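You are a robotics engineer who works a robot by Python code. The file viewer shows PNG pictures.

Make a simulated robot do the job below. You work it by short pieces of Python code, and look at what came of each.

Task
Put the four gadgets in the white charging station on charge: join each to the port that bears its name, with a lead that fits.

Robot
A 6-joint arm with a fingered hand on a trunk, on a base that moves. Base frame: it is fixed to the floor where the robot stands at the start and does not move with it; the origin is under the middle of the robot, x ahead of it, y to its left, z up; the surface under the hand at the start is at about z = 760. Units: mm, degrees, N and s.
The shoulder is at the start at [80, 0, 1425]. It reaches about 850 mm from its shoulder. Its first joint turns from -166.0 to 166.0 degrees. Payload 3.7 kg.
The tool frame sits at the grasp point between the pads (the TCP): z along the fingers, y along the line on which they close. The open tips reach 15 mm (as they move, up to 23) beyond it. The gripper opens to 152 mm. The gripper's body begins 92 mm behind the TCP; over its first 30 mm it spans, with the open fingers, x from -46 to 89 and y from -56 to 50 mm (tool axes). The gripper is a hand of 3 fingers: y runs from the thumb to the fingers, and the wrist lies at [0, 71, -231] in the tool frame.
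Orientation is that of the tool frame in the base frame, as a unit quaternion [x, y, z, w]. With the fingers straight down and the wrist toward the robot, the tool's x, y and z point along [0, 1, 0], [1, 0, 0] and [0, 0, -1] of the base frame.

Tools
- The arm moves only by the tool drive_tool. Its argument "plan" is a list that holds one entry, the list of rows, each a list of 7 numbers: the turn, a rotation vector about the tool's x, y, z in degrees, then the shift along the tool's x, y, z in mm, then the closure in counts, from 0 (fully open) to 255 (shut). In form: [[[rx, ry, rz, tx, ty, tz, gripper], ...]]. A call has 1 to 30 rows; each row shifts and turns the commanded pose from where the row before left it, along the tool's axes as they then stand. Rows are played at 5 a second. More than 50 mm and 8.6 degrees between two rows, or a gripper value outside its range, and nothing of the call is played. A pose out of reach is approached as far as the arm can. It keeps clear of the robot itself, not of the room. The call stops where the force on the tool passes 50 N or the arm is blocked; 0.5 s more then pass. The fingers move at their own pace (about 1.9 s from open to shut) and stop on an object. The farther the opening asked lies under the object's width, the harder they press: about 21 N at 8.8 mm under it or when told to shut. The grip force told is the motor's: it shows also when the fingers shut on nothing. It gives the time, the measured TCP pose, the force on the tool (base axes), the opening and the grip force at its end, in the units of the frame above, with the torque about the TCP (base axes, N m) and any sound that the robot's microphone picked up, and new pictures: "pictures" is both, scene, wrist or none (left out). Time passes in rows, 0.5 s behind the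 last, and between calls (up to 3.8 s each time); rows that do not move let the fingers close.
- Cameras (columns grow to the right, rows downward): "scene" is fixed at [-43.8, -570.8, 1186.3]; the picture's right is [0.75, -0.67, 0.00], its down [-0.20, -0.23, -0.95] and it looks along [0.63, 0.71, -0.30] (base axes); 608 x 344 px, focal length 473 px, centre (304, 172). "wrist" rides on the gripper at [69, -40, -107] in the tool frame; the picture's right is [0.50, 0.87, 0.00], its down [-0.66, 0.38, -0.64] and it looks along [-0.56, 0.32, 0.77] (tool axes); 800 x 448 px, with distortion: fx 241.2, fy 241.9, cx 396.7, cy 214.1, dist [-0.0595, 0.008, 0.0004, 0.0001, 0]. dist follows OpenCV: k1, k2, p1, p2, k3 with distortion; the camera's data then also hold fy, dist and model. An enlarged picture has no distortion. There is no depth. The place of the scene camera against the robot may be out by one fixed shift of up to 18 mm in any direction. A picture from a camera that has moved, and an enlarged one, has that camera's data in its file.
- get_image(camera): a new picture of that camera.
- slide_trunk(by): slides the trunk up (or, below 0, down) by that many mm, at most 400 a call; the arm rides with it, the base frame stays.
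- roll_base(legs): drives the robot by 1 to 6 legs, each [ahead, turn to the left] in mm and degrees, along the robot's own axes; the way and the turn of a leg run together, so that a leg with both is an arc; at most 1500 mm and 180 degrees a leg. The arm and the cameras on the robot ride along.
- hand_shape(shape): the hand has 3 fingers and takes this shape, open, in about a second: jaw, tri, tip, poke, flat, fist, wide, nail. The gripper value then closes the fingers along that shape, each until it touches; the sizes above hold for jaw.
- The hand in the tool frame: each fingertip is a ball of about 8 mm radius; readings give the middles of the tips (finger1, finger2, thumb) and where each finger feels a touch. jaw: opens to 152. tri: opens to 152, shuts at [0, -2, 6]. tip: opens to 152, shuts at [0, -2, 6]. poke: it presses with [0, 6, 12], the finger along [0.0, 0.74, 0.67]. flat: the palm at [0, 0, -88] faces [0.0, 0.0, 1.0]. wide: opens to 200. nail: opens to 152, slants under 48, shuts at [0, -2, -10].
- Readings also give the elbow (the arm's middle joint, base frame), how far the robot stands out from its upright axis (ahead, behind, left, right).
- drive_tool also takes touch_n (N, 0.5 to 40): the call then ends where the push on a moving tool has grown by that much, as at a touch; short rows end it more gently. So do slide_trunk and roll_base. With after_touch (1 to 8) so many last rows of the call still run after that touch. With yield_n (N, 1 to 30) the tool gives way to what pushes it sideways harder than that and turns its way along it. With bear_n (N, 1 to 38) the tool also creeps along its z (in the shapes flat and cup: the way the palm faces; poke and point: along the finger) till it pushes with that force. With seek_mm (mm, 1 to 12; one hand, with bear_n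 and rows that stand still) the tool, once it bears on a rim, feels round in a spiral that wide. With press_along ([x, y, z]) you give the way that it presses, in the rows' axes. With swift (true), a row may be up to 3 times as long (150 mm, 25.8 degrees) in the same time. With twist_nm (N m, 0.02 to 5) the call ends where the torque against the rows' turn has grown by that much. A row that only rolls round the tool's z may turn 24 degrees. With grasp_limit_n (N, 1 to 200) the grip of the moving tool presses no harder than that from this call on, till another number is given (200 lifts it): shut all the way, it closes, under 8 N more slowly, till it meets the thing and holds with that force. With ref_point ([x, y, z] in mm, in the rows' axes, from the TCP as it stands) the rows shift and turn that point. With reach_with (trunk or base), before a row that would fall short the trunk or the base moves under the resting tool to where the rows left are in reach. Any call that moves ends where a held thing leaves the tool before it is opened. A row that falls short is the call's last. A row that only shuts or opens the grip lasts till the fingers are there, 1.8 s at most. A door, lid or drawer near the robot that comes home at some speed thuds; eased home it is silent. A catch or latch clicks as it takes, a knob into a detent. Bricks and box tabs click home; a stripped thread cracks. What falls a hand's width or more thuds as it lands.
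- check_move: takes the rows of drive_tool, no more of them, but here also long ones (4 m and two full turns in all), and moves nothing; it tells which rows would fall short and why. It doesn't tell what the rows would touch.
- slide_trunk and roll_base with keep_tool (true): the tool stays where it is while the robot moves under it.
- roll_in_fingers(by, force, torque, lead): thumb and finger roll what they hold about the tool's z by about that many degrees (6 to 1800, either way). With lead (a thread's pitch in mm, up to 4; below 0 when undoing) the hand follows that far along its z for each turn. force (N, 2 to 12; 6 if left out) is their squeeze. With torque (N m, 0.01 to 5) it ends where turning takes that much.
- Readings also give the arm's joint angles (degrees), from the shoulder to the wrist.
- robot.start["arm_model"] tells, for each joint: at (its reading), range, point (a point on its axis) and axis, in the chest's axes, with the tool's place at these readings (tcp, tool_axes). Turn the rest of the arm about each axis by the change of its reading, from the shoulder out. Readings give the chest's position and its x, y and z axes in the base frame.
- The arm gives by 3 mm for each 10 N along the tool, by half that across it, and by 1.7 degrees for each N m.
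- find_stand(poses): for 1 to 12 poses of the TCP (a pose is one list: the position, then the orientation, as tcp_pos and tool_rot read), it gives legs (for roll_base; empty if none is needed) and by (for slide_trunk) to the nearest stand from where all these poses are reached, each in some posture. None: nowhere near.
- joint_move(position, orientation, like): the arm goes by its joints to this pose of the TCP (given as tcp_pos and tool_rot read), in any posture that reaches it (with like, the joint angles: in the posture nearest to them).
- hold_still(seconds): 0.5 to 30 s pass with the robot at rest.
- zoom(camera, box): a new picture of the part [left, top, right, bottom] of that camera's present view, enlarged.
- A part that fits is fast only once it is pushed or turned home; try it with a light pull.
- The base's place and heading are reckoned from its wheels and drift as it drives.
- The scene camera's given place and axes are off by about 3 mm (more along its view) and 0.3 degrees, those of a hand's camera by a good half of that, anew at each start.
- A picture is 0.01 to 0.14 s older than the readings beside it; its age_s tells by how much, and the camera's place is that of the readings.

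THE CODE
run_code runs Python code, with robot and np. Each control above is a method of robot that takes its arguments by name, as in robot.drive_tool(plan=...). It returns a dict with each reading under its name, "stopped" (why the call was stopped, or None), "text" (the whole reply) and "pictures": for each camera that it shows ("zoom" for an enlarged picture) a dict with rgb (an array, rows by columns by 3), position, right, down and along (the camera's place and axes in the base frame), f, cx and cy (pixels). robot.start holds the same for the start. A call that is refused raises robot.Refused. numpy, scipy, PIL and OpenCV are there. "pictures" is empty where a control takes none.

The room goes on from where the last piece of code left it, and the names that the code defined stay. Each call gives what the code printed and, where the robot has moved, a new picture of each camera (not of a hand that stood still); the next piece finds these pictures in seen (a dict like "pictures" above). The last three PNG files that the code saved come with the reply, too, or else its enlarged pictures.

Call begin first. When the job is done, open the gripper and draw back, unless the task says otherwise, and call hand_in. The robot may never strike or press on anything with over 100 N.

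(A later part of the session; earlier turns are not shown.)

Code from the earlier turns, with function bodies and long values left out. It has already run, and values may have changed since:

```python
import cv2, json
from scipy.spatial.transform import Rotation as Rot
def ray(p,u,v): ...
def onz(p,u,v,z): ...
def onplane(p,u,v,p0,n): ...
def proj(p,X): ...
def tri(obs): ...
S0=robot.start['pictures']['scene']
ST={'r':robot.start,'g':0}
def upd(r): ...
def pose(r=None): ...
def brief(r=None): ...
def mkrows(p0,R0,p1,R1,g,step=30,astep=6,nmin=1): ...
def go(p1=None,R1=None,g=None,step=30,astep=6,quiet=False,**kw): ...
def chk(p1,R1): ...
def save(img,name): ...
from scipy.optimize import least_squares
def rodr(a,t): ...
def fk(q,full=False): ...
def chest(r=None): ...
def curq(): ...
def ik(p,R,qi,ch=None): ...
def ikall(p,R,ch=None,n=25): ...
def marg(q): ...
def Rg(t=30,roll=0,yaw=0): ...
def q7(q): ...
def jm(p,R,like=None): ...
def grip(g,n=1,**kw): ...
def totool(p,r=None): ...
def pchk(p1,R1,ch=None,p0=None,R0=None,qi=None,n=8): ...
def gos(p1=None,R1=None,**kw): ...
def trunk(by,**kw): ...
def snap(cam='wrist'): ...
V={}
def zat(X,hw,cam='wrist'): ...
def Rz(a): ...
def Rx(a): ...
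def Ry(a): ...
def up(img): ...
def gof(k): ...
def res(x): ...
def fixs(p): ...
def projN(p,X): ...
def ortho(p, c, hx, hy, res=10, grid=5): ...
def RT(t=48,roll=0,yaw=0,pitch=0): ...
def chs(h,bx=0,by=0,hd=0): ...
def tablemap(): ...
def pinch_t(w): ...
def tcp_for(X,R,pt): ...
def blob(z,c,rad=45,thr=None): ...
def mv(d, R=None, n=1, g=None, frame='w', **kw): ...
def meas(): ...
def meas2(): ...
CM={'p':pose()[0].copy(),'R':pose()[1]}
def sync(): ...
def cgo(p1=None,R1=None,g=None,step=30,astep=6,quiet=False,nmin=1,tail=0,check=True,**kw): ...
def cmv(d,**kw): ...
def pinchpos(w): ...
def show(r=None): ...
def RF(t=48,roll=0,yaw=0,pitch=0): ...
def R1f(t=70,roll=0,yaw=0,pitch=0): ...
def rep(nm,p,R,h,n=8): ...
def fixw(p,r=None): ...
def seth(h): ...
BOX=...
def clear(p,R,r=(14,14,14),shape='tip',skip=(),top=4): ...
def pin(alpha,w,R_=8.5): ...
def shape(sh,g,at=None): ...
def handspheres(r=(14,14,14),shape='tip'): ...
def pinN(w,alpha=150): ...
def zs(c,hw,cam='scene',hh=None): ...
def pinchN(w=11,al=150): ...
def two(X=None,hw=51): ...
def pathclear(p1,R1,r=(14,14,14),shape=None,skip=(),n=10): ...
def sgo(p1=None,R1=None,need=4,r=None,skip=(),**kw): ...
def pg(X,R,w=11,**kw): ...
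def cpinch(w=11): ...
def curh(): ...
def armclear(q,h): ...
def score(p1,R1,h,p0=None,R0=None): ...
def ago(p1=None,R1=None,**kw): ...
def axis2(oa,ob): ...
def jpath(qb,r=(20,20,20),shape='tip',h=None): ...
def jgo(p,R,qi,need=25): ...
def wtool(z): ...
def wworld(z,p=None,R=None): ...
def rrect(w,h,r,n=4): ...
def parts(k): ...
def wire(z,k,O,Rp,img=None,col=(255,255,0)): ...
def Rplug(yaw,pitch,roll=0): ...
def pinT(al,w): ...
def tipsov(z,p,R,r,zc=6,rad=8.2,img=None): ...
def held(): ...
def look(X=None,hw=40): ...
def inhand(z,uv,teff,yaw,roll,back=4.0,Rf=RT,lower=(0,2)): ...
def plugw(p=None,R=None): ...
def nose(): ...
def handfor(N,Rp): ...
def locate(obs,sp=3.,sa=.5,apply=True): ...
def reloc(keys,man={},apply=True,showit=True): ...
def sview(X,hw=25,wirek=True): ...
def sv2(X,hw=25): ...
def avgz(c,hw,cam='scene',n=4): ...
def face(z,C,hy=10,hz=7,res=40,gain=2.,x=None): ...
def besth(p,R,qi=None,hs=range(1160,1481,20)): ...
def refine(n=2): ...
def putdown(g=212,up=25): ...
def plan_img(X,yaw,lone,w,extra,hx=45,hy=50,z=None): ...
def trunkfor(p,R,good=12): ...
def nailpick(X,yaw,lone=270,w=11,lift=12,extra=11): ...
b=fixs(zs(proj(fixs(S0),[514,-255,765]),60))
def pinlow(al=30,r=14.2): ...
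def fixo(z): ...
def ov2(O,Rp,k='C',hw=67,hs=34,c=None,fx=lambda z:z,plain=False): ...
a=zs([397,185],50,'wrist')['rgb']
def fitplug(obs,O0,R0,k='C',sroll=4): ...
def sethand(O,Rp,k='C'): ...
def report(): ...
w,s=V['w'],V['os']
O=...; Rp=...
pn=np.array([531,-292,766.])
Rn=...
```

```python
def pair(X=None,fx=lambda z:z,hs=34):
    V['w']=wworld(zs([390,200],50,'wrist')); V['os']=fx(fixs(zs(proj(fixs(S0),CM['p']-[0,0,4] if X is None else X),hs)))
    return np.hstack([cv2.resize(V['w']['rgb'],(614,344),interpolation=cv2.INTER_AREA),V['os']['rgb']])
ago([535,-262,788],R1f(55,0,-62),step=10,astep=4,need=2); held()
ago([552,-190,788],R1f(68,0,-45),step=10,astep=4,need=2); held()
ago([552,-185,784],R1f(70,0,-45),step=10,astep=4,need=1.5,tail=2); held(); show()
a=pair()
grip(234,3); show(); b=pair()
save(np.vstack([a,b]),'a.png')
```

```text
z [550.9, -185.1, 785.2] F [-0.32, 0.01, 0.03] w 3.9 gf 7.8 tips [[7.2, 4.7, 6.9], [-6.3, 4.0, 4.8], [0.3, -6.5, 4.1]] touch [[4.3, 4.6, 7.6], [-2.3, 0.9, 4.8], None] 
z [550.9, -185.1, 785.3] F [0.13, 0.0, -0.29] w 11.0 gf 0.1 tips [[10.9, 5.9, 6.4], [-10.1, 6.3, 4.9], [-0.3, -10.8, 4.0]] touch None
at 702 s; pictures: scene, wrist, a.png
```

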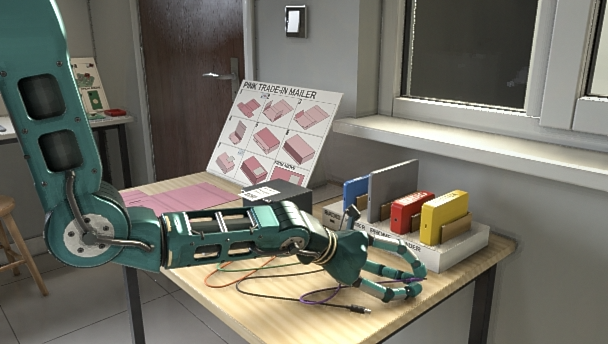

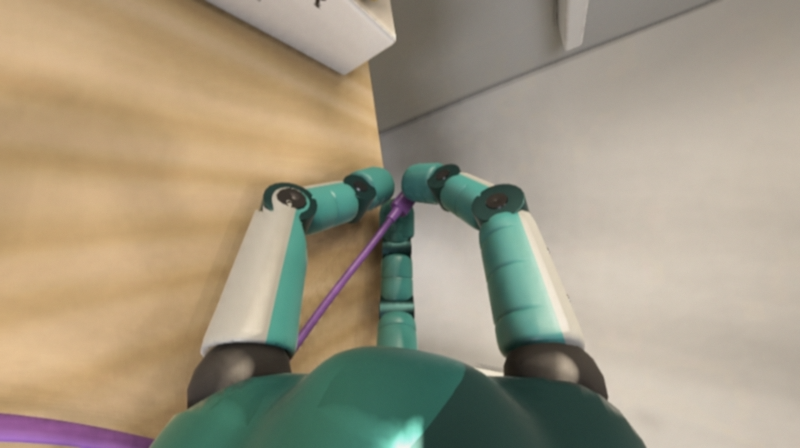

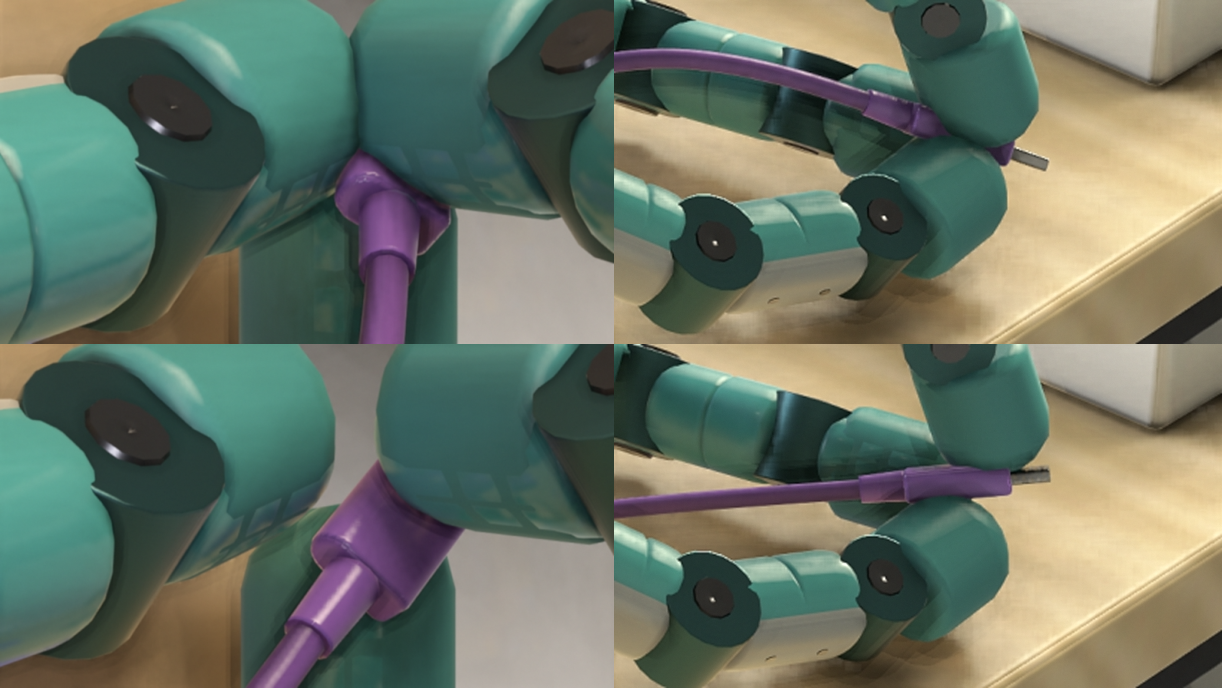

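```python
w,s=V['w'],V['os']
O,Rp=fitplug([(w,-9,(401,386)),(w,0,(466,301)),(s,-9,(247,145)),(s,0,(292,143)),(s,24.7,(435,130))],CM['p'],Rplug(-45,5),sroll=8)
sethand(O,Rp); print(O,Rp.as_euler('ZYX',degrees=True))
im=wire(s,'C',O,Rp)
for t in ST['r']['fingertips']:
    c_=CM['p']+CM['R'].apply(t); u=proj(s,c_); cv2.circle(im,tuple(u.astype(int)),int(s['f']*8/((c_-s['position'])@s['along'])),(0,255,255),1)
save(np.hstack([wire(w,'C',O,Rp)[104:],im]),'a.png')
im,z=tablemap(); save(im,'map.png')
```

```text
fit res mm [ 1.03 -1.3   1.36 -1.67 -1.26  1.36 -0.38  0.73 -1.28  0.34]
in hand: yaw -7.3 t_eff 57.8 roll 3.5 tips in plug frame [array([14.4,  4.1,  4.1]), array([  4.7,  -7.7, -10.4]), array([ 1.8, 11.8, -9.8])]
[ 548.07 -184.26  786.35] [-51.29 -12.34   0.95]
at 702 s; pictures: a.png, map.png
```

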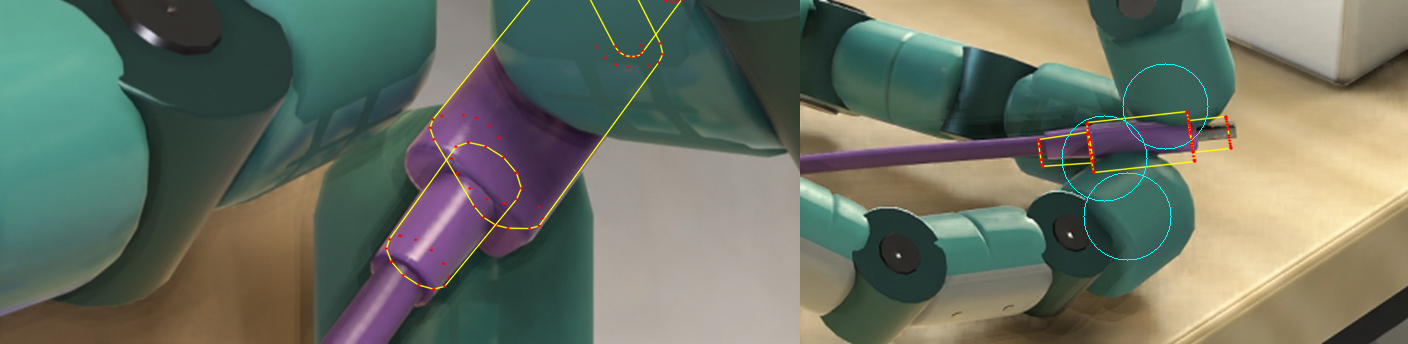

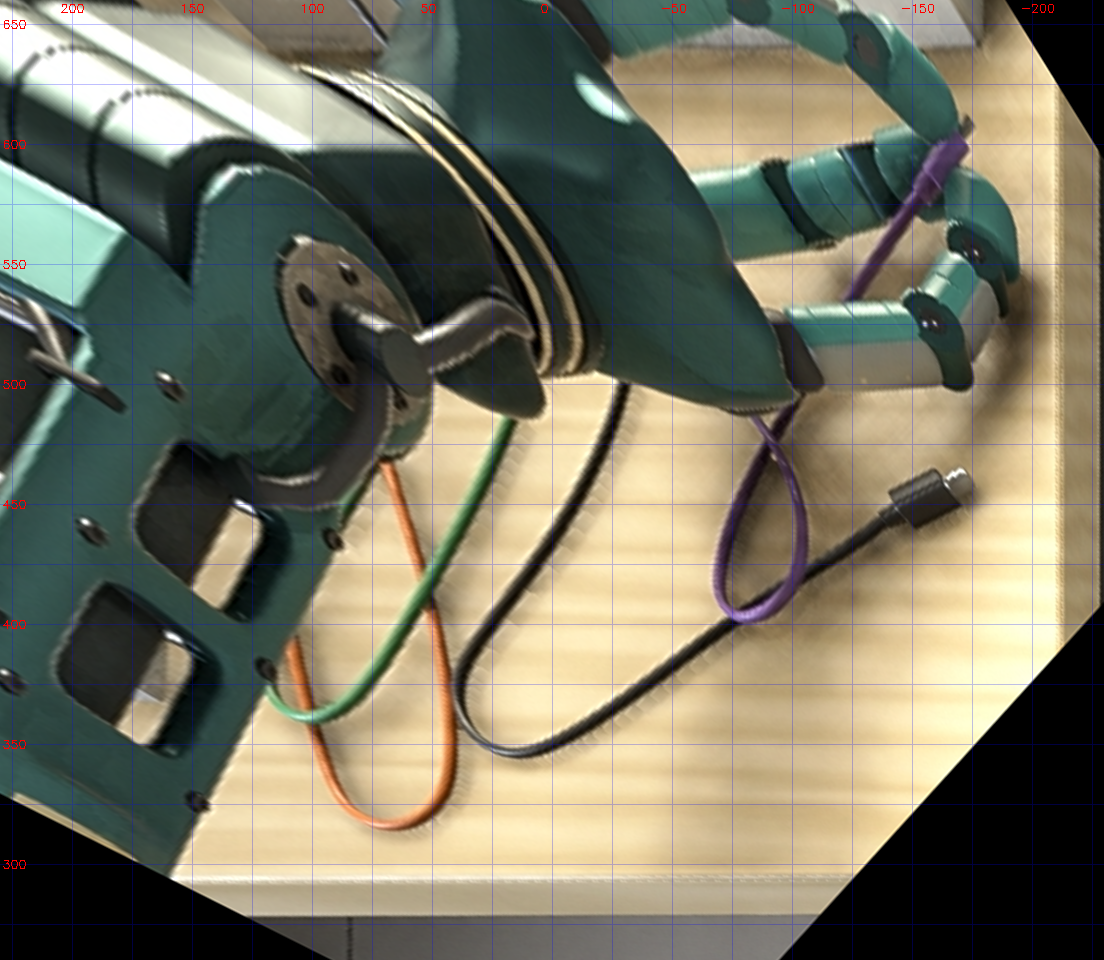

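```python
def fitplug(obs,O0,R0,k='C',sroll=4,free=None,off0=(0,0),soff=1.0):
    def sh(z,x):
        if z is not free: return z
        q=dict(z); q['position']=np.array(z['position'])-x[6]*np.array(z['right'])+x[7]*np.array(z['down']); return q
    def f(x):
        R=R0*Rot.from_rotvec(np.radians(x[3:6])); O=O0+x[:3]; r=[]
        for z,pt_,uv in obs:
            z=sh(z,x); X=O+R.apply([pt_,0,0] if np.isscalar(pt_) else pt_); dep=(X-z['position'])@z['along']; r+=list((proj(z,X)-uv)*dep/z['f']/.3)
        return np.r_[r,x[:3]/15,x[3]/sroll,x[4:6]/30,(x[6:]-off0)/soff]
    s=least_squares(f,np.r_[np.zeros(6),off0]); print('fit res mm',(s.fun[:-8]*.3).round(2),'scene off (right,up)',s.x[6:].round(2))
    if free is not None: V['os2']=sh(free,s.x)
    return O0+s.x[:3],R0*Rot.from_rotvec(np.radians(s.x[3:6]))
O,Rp=fitplug([(w,-9,(401,386)),(w,0,(466,301)),(w,[0,4.2,2.2],(418,252)),(w,[0,-4.2,2.2],(530,322)),(s,-9,(247,145)),(s,0,(292,143)),(s,24.7,(435,130))],CM['p'],Rplug(-45,5),sroll=20,free=s,off0=(3.3,2.2))
sethand(O,Rp); print(O,Rp.as_euler('ZYX',degrees=True))
def both(O,Rp,k='C'):
    s=V['os2']; im=wire(s,k,O,Rp)
    for t in ST['r']['fingertips']:
        c_=CM['p']+CM['R'].apply(t); u=proj(s,c_); cv2.circle(im,tuple(u.astype(int)),int(s['f']*8/((c_-s['position'])@s['along'])),(0,255,255),1)
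    return np.hstack([cv2.resize(wire(V['w'],k,O,Rp),(614,344),interpolation=cv2.INTER_AREA),im])
save(both(O,Rp),'a.png')
```

```text
fit res mm [-0.15  0.37 -0.01 -0.01  0.36 -0.16 -0.22 -0.17 -0.34  0.12  0.58 -0.24 -0.21  0.11] scene off (right,up) [2.91 2.01]
in hand: yaw -7.2 t_eff 59.7 roll -36.9 tips in plug frame [array([16.3,  0. ,  7. ]), array([  7.1,   0.6, -12. ]), array([ 4.2, 15.1,  1. ])]
[ 546.61 -183.05  785.23] [-51.35 -10.44 -39.43]
at 702 s; pictures: a.png
```

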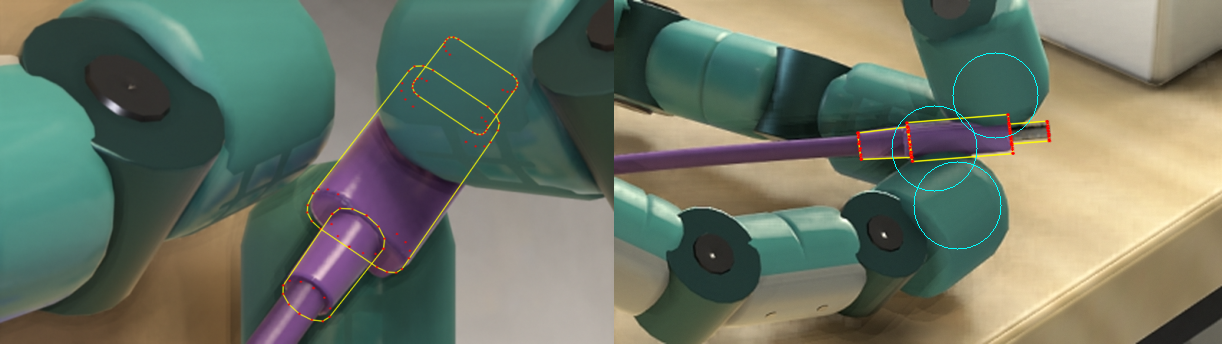

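```python
Rh=Rplug(-49,8); ax=Rh.apply([1,0,0]); lf=Rh.apply([0,1,0])
cmv(-4*lf-2*ax+[0,0,1],step=1.5,quiet=True,tail=2); show(); a=pair()
cmv(-5*ax+[0,0,.7],step=1.5,quiet=True,tail=2); show(); b=pair()
save(np.vstack([a,b]),'a.png')
```

```text
z [547.6, -185.0, 784.3] F [0.09, 0.56, -0.57] w 11.0 gf 0.1 tips [[10.9, 5.9, 6.4], [-10.1, 6.3, 4.9], [-0.3, -10.8, 4.0]] touch None 
z [544.7, -182.0, 783.7] F [0.03, 0.17, 0.48] w 11.0 gf 0.1 tips [[10.9, 5.9, 6.4], [-10.1, 6.3, 4.9], [-0.3, -10.8, 4.0]] touch None
at 704 s; pictures: scene, wrist, a.png
```

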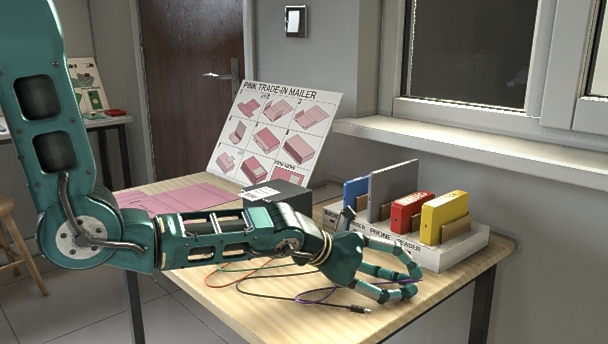

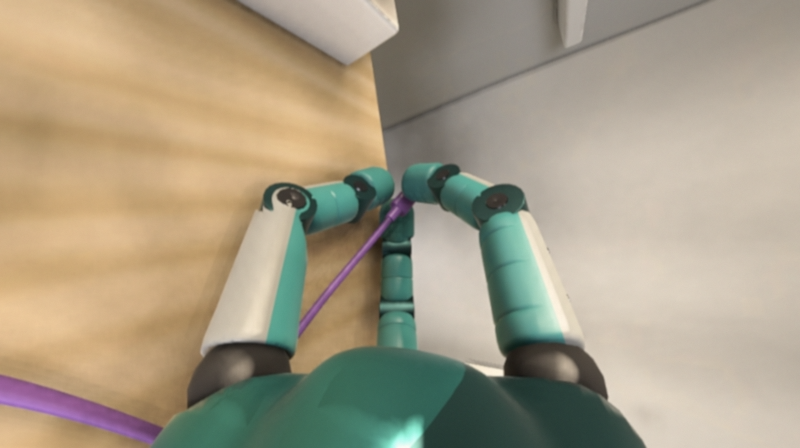

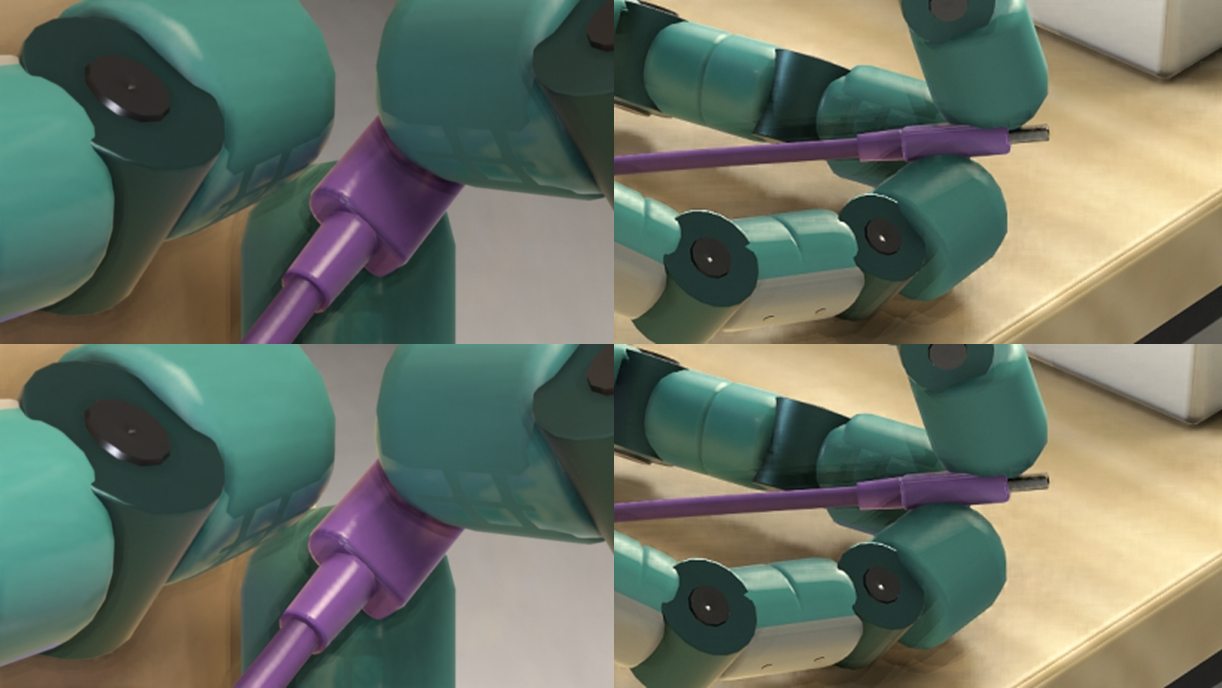

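```python
grip(250,3,grasp_limit_n=3); show()
ago([520,-225,786],R1f(55,0,-65),step=10,astep=4,need=2); show()
ago([492,-268,772],R1f(30,0,-82),step=10,astep=4,need=2); show()
a=pair(fx=fixo)
ago([490,-272,748],R1f(10,0,-85),step=8,astep=4,need=2,tail=2); show()
b=pair(fx=fixo); save(np.vstack([a,b]),'a.png')
```

```text
z [544.8, -182.1, 783.8] F [0.03, -0.11, -0.05] w 6.2 gf 3.2 tips [[8.9, 5.0, 5.0], [-7.9, 5.5, 5.5], [-0.2, -9.9, 5.1]] touch [[3.1, 5.4, 6.7], [-3.1, 3.9, 3.4], [-0.4, -1.9, 3.5]] 
z [518.8, -225.2, 786.1] F [-0.6, -1.1, 0.0] w 6.2 gf 3.7 tips [[8.9, 5.0, 5.0], [-7.2, 4.3, 6.2], [-0.2, -9.9, 5.1]] touch [[2.9, 4.4, 6.9], [-2.7, 4.2, 3.9], [-0.3, -2.0, 3.0]] 
z [492.0, -267.5, 772.4] F [-0.5, -0.8, 0.2] w 5.5 gf 3.0 tips [[8.9, 5.0, 5.0], [-7.2, 4.3, 6.2], [-0.2, -9.9, 5.1]] touch [[4.0, 4.8, 6.3], [-3.0, 4.4, 4.1], [0.2, -2.0, 2.7]] 
z [489.9, -270.4, 748.1] F [-0.19, -0.12, -0.14] w 5.5 gf 2.8 tips [[8.2, 5.0, 5.4], [-7.2, 4.3, 6.2], [-0.2, -9.9, 5.1]] touch [[4.5, 3.6, 6.1], [-2.8, 4.0, 4.0], [0.2, -1.9, 2.9]]
at 712 s; pictures: scene, wrist, a.png
```

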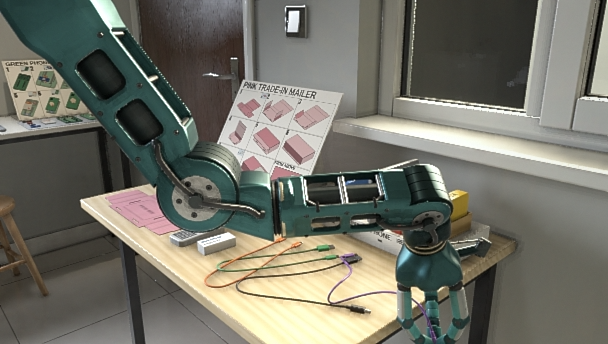

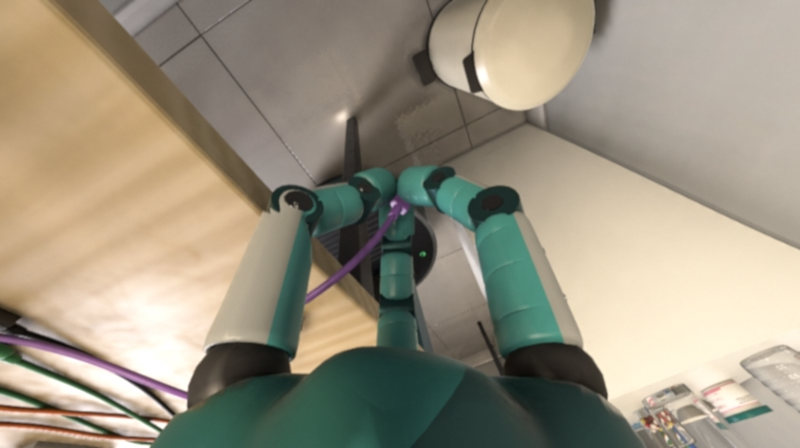

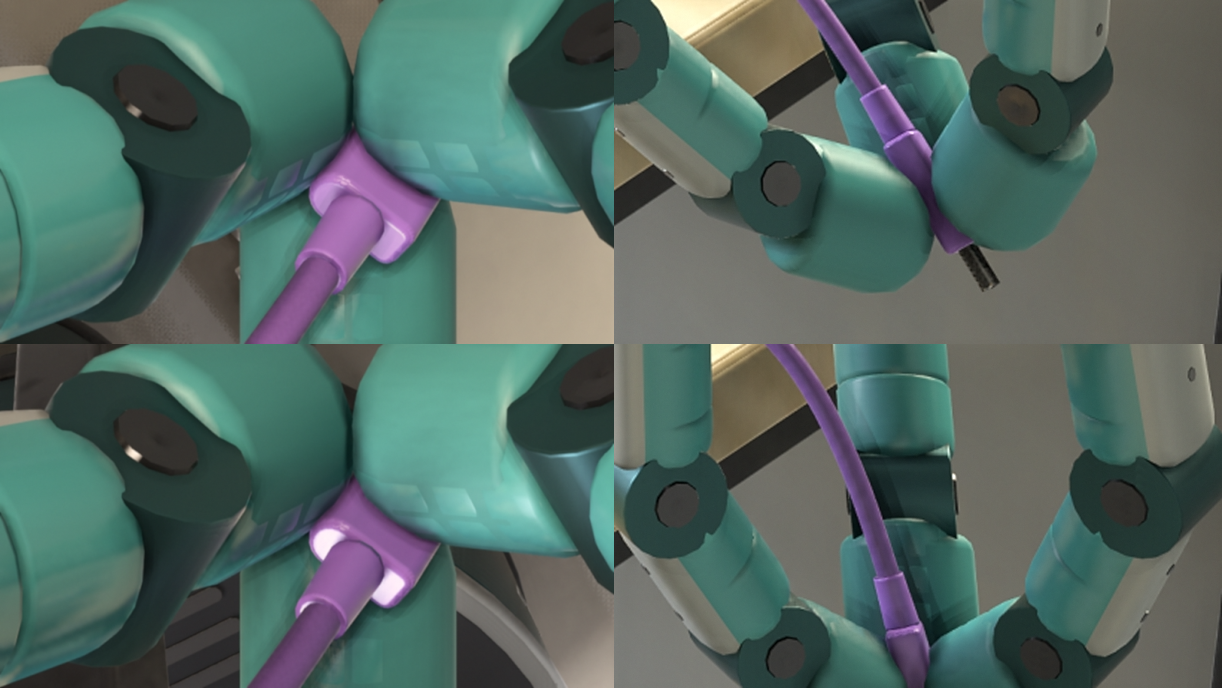

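```python
for t in (30,35,40):
    print(t,[(yy,zz,clear(np.array([510,yy,zz]),R1f(t,0,-78),(20,)*3,top=1)[0][0]) for yy in (-262,-268,-274) for zz in (752,758)])
ago([505,-272,762],R1f(32,0,-80),step=8,astep=4,need=2,tail=2); show()
im,z=tablemap(); save(im,'map.png'); save(zs([390,295],85)['rgb'],'b.png')
```

```text
30 [(-262, 752, 0.1), (-262, 758, 5.0), (-268, 752, 4.4), (-268, 758, 8.5), (-274, 752, 7.6), (-274, 758, 12.5)]
35 [(-262, 752, -3.0), (-262, 758, 1.6), (-268, 752, 0.2), (-268, 758, 5.5), (-274, 752, 3.6), (-274, 758, 8.3)]
40 [(-262, 752, -5.2), (-262, 758, -1.7), (-268, 752, -3.9), (-268, 758, 1.8), (-274, 752, -0.1), (-274, 758, 4.3)]
z [506.1, -270.1, 761.5] F [0.1, -0.37, 0.38] w 5.9 gf 3.3 tips [[8.2, 5.0, 5.4], [-7.6, 5.3, 5.1], [-0.2, -9.9, 5.1]] touch [[4.7, 4.4, 6.0], [-2.6, 3.5, 4.0], [-0.3, -1.9, 3.8]]
at 714 s; pictures: scene, wrist, map.png, b.png
```

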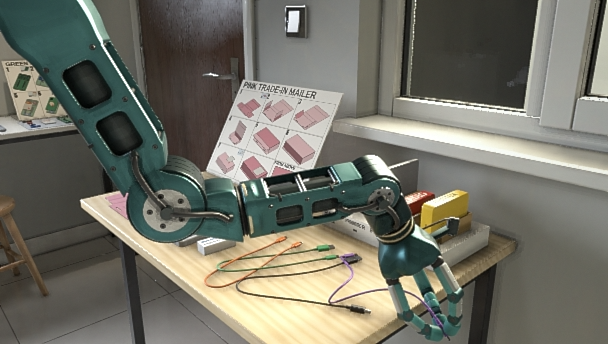

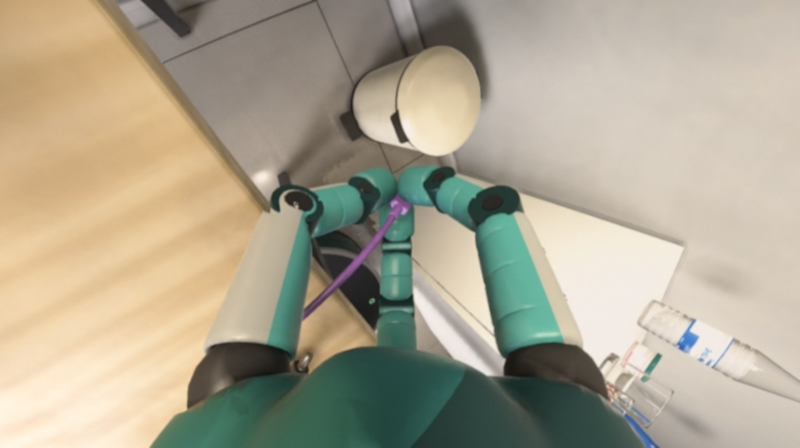

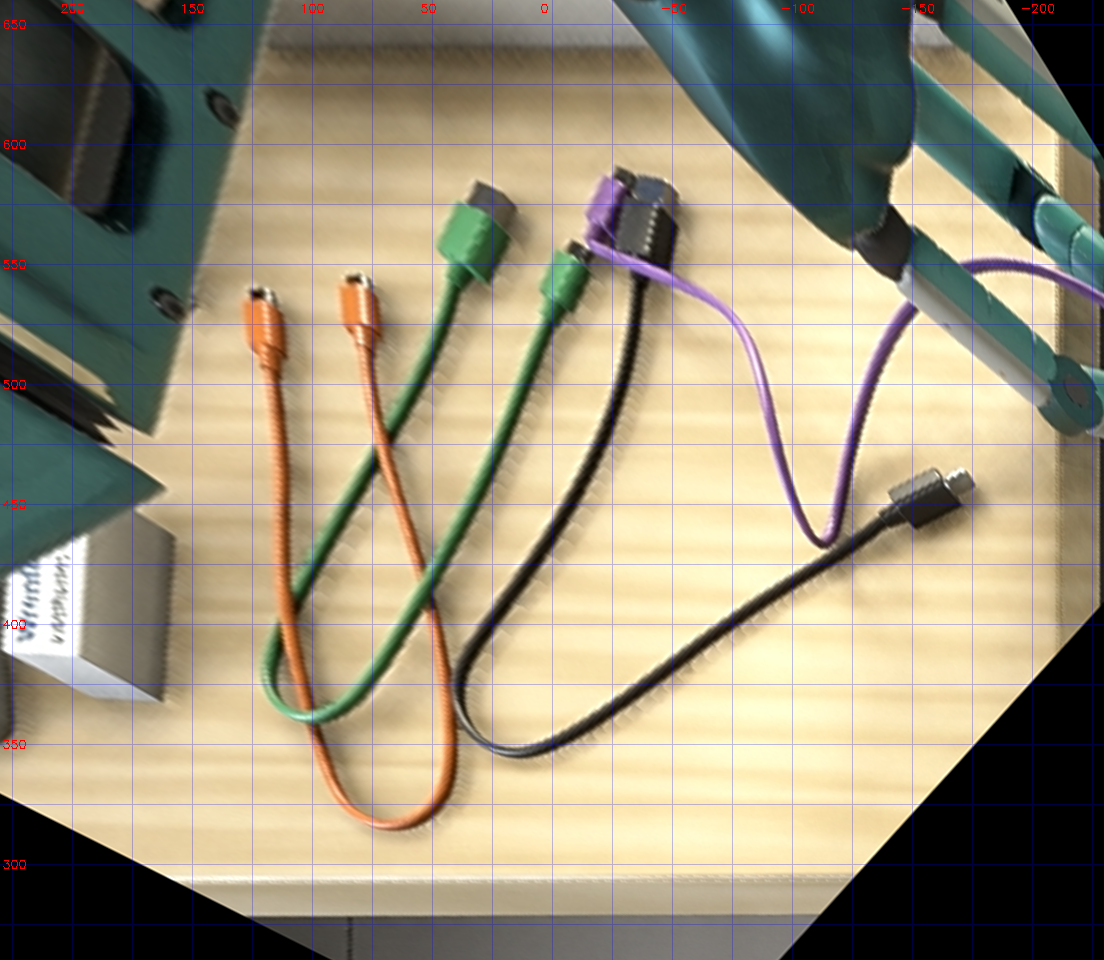

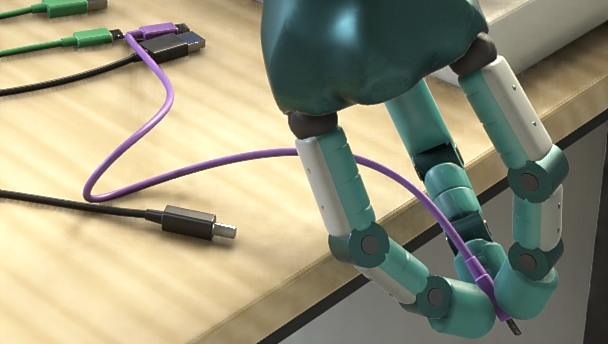

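```python
ago([508,-263,779],R1f(62,0,-76),step=6,astep=4,need=2,tail=2); show(); print(clear(CM['p'],CM['R'],(20,)*3,top=2))
a=zs([390,295],85)['rgb']
grip(212,4,grasp_limit_n=200); show(); b=zs([390,295],85)['rgb']
save(np.hstack([a,b]),'b.png')
```

```text
z [507.5, -260.9, 779.0] F [-0.04, 0.11, 0.06] w 5.9 gf 2.9 tips [[8.2, 5.0, 5.4], [-7.6, 5.3, 5.1], [-0.2, -9.9, 5.1]] touch [[3.7, 4.2, 5.9], [-2.6, 4.3, 4.5], [-0.8, -1.5, 3.7]] 
[(3.4, 'table', 'th1'), (4.2, 'table', 'th2')]
z [507.6, -260.8, 779.0] F [0.25, 0.12, 0.19] w 25.6 gf 0.0 tips [[18.0, 11.3, 5.6], [-18.6, 10.6, 6.1], [-0.5, -21.2, 5.9]] touch None
at 718 s; pictures: scene, wrist, b.png
```

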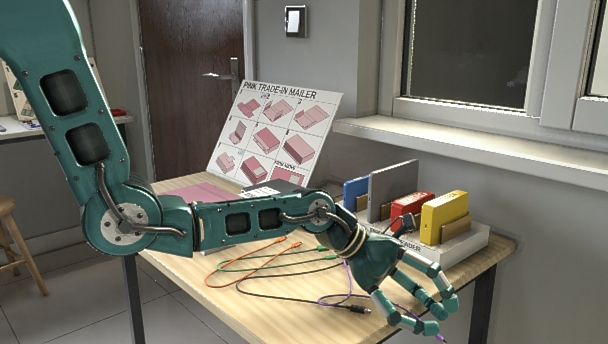

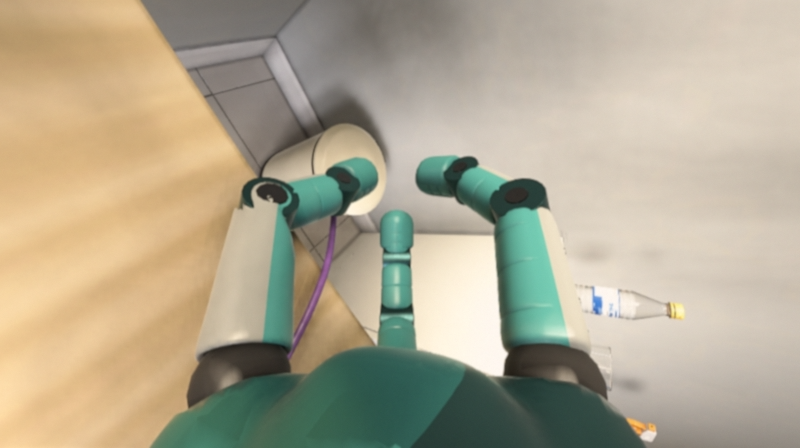

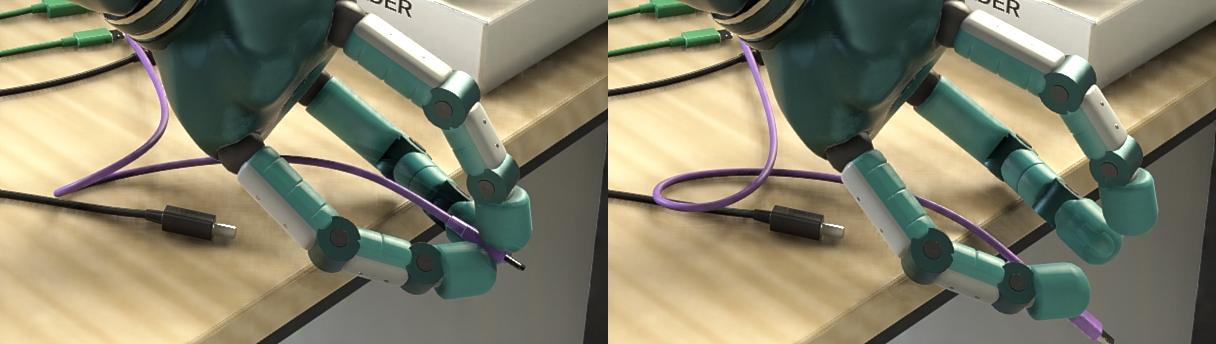

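```python
ago([512,-266,790],R1f(35,0,-76),step=10,astep=5,need=2)
ago([514,-262,768],R1f(10,0,-76),step=10,astep=5,need=2,tail=1); refine(2)
V['w']=wworld(zs([397,185],67,'wrist')); V['os']=fixo(fixs(zs(proj(fixs(S0),[515,-265,750]),40)))
save(V['w']['rgb'],'a.png'); save(cv2.resize(V['os']['rgb'],None,fx=2,fy=2,interpolation=cv2.INTER_CUBIC),'b.png')
```

```text
refine [-1.6   1.94 -0.4 ] [-0.01  0.3  -0.11]
at 723 s; pictures: scene, wrist, a.png, b.png
```

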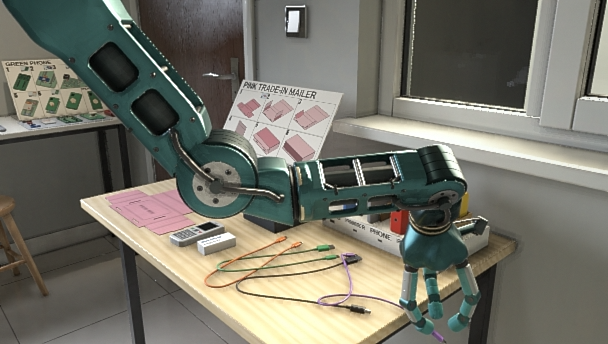

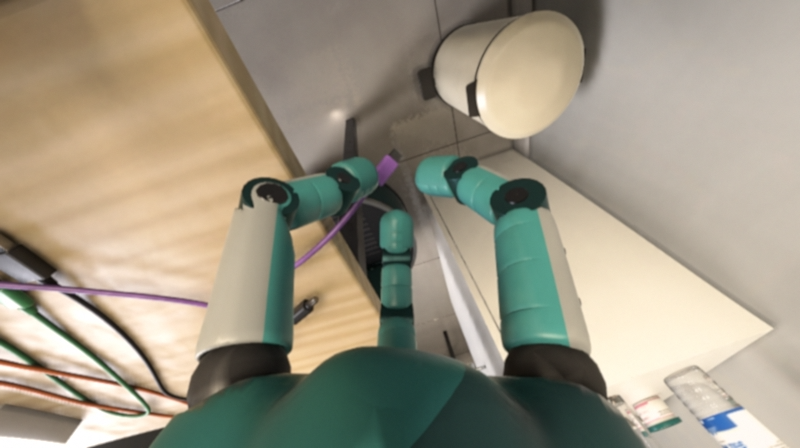

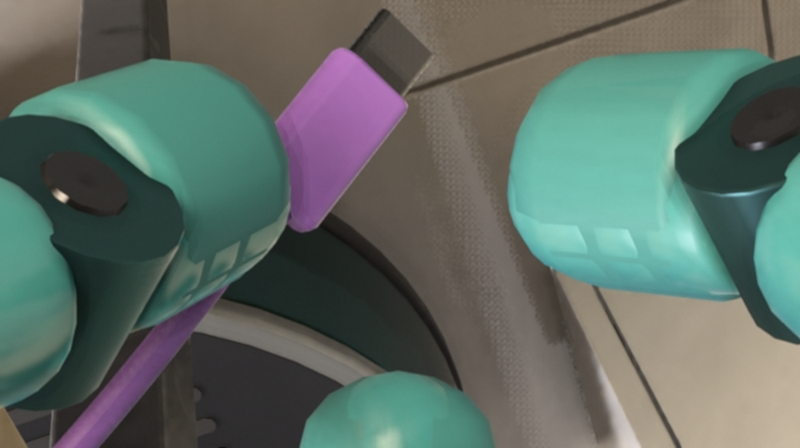

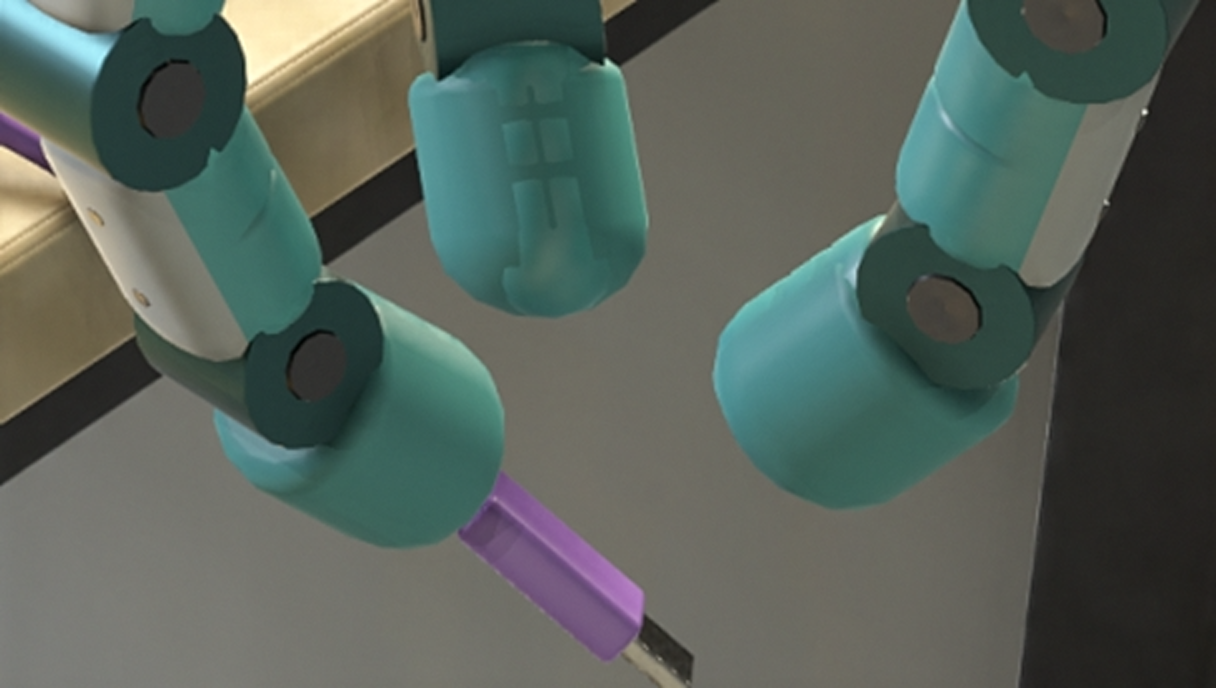

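```python
w,s=V['w'],V['os']
O,Rp=fitplug([(w,[24.7,3.7,1.1],(387,10)),(w,[24.7,-3.7,1.1],(432,52)),(w,[18,-4.7,2.4],(407,101)),(w,[0,-4.7,2.4],(308,231)),(s,0,(239.5,251.5)),(s,18,(311,312.5)),(s,24.7,(345,339))],CM['p'],Rplug(-76,-33),free=s,soff=.5)
print(O,Rp.as_euler('ZYX',degrees=True)); save(both(O,Rp),'a.png')
d=Rp.apply([1,0,0]); nrm=Rp.apply([0,0,1])
for te in (36,40,44,48):
    Rq=Rp*R1f(te,0); pq=tcp_for(O-8*d-4.5*nrm,Rq,pinlow(r=11.5)); print(te,pq.round(1),clear(pq,Rq,(17.5,)*3,top=1),clear(pq,Rq,(13,)*3,top=1))
```

```text
fit res mm [ 0.37 -0.44 -0.26  0.21 -0.03  0.37  0.33 -0.49 -0.21  0.11  0.46  0.19 -0.71 -0.5 ] scene off (right,up) [ 1.25 -0.56]
[ 513.71 -250.44  738.93] [-68.29  31.27   0.97]
36 [ 512.2 -246.9  744.7] [(-4.6, 'table', 'th1')] [(-3.9, 'table', 'th1')]
40 [ 512.1 -246.5  745.1] [(-6.2, 'table', 'th1')] [(-5.8, 'table', 'th1')]
44 [ 511.9 -246.1  745.4] [(-7.6, 'table', 'th1')] [(-7.7, 'table', 'th1')]
48 [ 511.8 -245.7  745.7] [(-9.1, 'table', 'th1')] [(-9.3, 'table', 'th1')]
at 723 s; pictures: a.png
```

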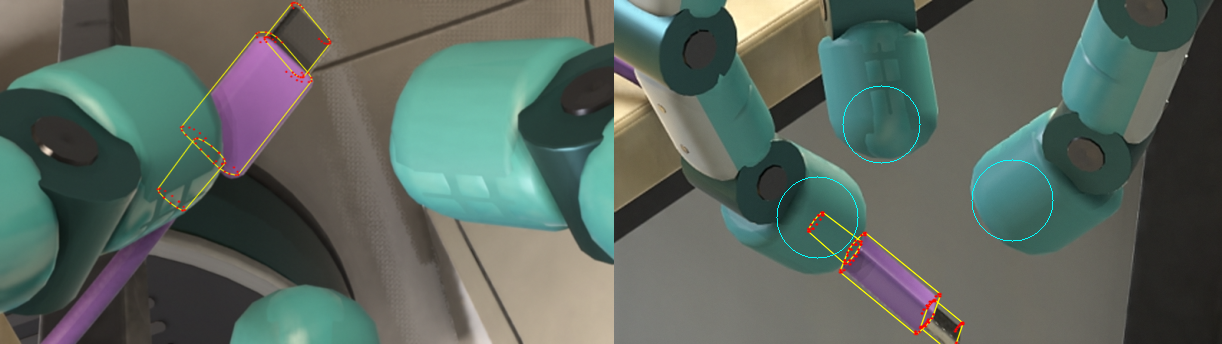

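```python
for hd,pos in ((-120,[303,-245,748]),(-105,[320,-250,748]),(-90,[440,-252,748])):
  for t in (25,35,45):
    R=R1f(t,0,hd); s_=ikall(pos,R,chs(1380),n=8)
    print(hd,t,clear(np.array(pos),R,(17,)*3,top=1),besth(pos,R,[60,10,80,20,-80,120],hs=range(1280,1481,40)),[x.round().tolist() for x in s_])
for y in (-60,-45,-30): print(y,besth([303,-250,760],Rg(0,0,y),[40,10,70,-30,-100,-80],hs=range(1280,1481,40)))
```

```text
-120 25 [(-5.1, 'table', 'f21')] (40.3, 1440, [38.0, -2.0, 71.0, 4.0, -35.0, 132.0]) [[38.0, -6.0, 89.0, 3.0, -50.0, 133.0]]
-120 35 [(-5.6, 'table', 'f21')] (31.1, 1280, [29.0, -7.0, 109.0, -11.0, -68.0, 141.0]) [[29.0, -5.0, 85.0, -15.0, -47.0, 147.0]]
-120 45 [(-8.1, 'table', 'f22')] (23.7, 1280, [22.0, -7.0, 104.0, -25.0, -66.0, 148.0]) [[22.0, -4.0, 79.0, -33.0, -47.0, 161.0], [22.0, -4.0, 79.0, 147.0, 47.0, -19.0]]
-105 25 [(-7.6, 'table', 'f21')] (62.0, 1400, [41.0, -4.0, 83.0, 17.0, -48.0, 109.0]) [[41.0, -5.0, 88.0, 16.0, -53.0, 110.0]]
-105 35 [(-9.7, 'table', 'f21')] (50.9, 1440, [33.0, -2.0, 67.0, 0.0, -30.0, 121.0]) [[33.0, -7.0, 87.0, 0.0, -44.0, 121.0]]
-105 45 [(-10.3, 'table', 'f21')] (40.0, 1320, [25.0, -10.0, 98.0, -16.0, -52.0, 132.0]) [[25.0, -7.0, 82.0, -20.0, -39.0, 138.0], [25.0, -7.0, 82.0, 160.0, 39.0, -42.0]]
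-90 25 [(-0.7, 'table', 'f21')] (58.7, 1360, [32.0, 10.0, 75.0, 19.0, -56.0, 104.0]) [[32.0, 11.0, 69.0, 20.0, -51.0, 102.0]]
-90 35 [(-6.0, 'table', 'f21')] (59.1, 1360, [26.0, 7.0, 75.0, 7.0, -47.0, 110.0]) [[26.0, 9.0, 69.0, 8.0, -42.0, 109.0]]
-90 45 [(-12.6, 'table', 'f22')] (54.0, 1280, [21.0, 3.0, 93.0, -7.0, -57.0, 117.0]) [[21.0, 8.0, 65.0, -10.0, -34.0, 122.0]]
-60 (28.1, 1440, [37.0, 16.0, 52.0, -36.0, -87.0, -59.0])
-45 (34.8, 1440, [36.0, 12.0, 58.0, -40.0, -80.0, -70.0])
-30 (43.0, 1440, [36.0, 8.0, 63.0, -42.0, -72.0, -82.0])
at 723 s; pictures: none, as the robot has not moved
```

```python
z=fixs(robot.zoom(camera='scene',box=[140,190,300,280])['pictures']['zoom']); save(cv2.resize(z['rgb'],None,fx=1.6,fy=1.6,interpolation=cv2.INTER_CUBIC),'b.png')
save(ortho(z,[420,190,787],110,110,res=4,grid=10),'a.png')
for hd in (45,60,75,90):
  for t in (60,75):
    R=R1f(t,0,hd); pos=[400,150,792]
    print(hd,t,besth(pos,R,[-10,0,100,60,-80,0],hs=range(1200,1481,40)))
for y in (30,60,90,120): print(y,besth([403,165,786],Rg(0,0,y),[-20,10,70,-10,-60,-110],hs=range(1280,1481,40)))
```

```text
45 60 (38.5, 1440, [5.0, -2.0, 62.0, 50.0, -76.0, -29.0])
45 75 (35.8, 1400, [12.0, -3.0, 60.0, 60.0, -79.0, -46.0])
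60 60 (29.4, 1440, [8.0, 8.0, 50.0, 43.0, -86.0, -41.0])
60 75 (25.6, 1400, [14.0, 8.0, 46.0, 52.0, -89.0, -56.0])
75 60 (14.7, 1400, [7.0, 13.0, 54.0, 36.0, -100.0, -45.0])
75 75 (11.3, 1360, [13.0, 14.0, 49.0, 44.0, -104.0, -57.0])
90 60 (15.3, 1400, [5.0, 26.0, 31.0, 27.0, -98.0, -60.0])
90 75 (0.0, 1320, [9.0, 21.0, 47.0, 38.0, -115.0, -62.0])
30 (31.6, 1440, [-38.0, 15.0, 59.0, -40.0, -83.0, -74.0])
60 (48.8, 1440, [-37.0, 8.0, 70.0, -40.0, -66.0, -99.0])
90 (46.5, 1480, [-33.0, 6.0, 63.0, -34.0, -39.0, -126.0])
120 (-20.4, 1480, [-31.0, 4.0, 64.0, -8.0, -28.0, -172.0])
at 723 s; pictures: b.png, a.png
```

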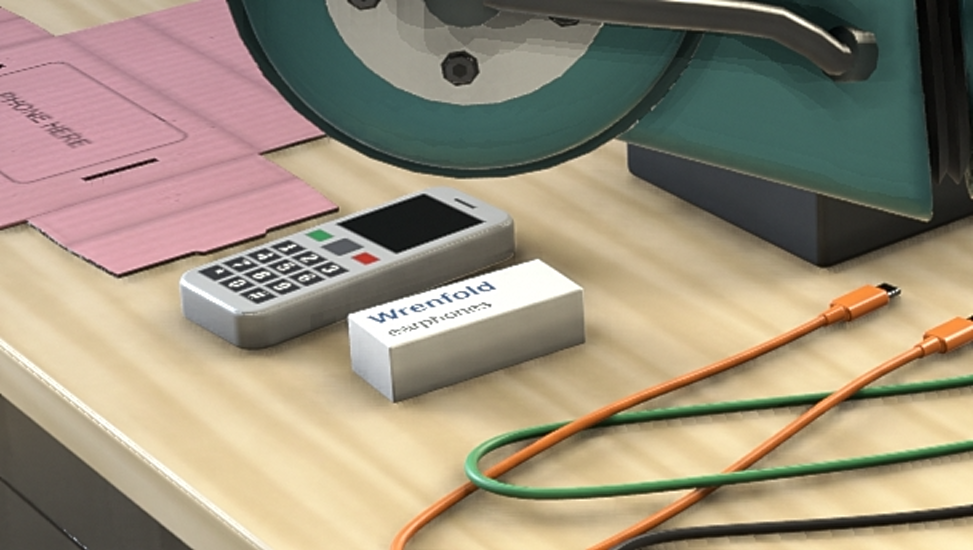

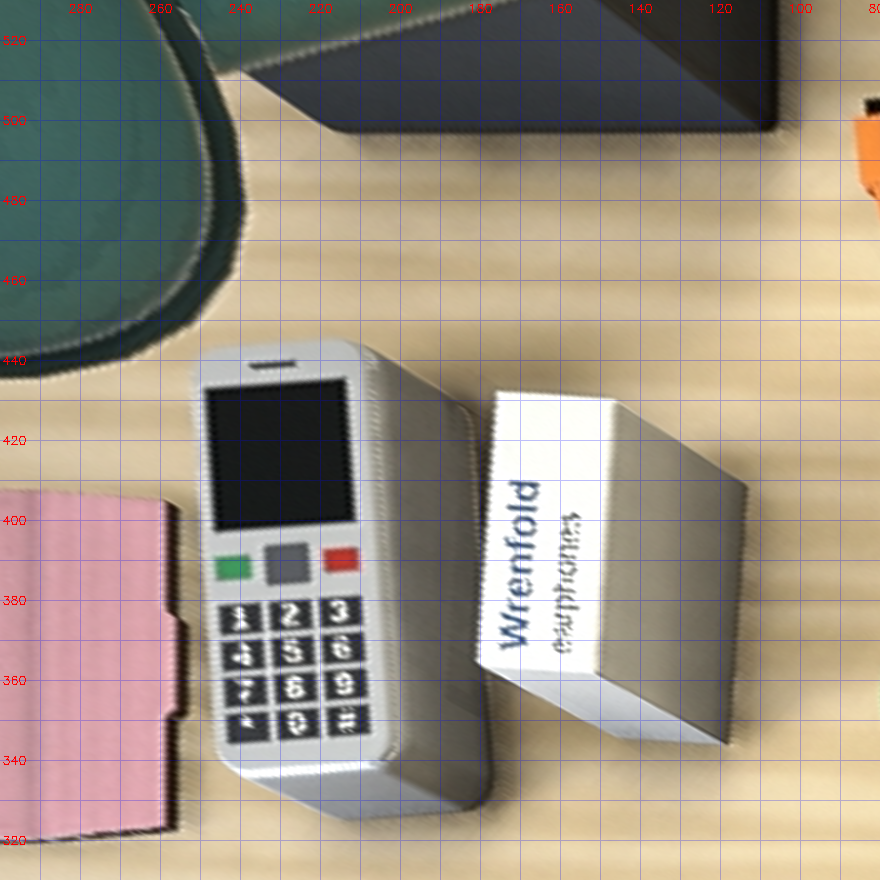

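```python
BOX['ear']=([371,162,760],[440,194,780.5]); BOX['phone']=([345,213,760],[456,266,781])
Rq=Rp*R1f(38,3); pq=tcp_for(O+6*d-3.3*nrm,Rq,pinlow()); print(pq,clear(pq,Rq,(17.5,)*3,top=2),clear(pq,Rq,(20,)*3,top=1))
cgo(pq+10*nrm+[0,0,3],Rq,step=5,quiet=True,tail=1)
r=cgo(pq+2.5*nrm,Rq,step=2,quiet=True,tail=2,touch_n=2.5); show()
ov2(O,Rp,fx=fixo)
```

```text
[ 516.88 -259.8   738.78] [(4.2, 'table', 'th1'), (8.4, 'table', 'th2')] [(3.8, 'table', 'th1')]
z [518.3, -262.3, 740.4] F [0.13, 0.0, 0.25] w 26.2 gf 0.0 tips [[18.0, 11.3, 5.6], [-18.6, 10.6, 6.1], [-0.5, -21.2, 5.9]] touch None
at 726 s; pictures: scene, wrist, a.png, b.png
```

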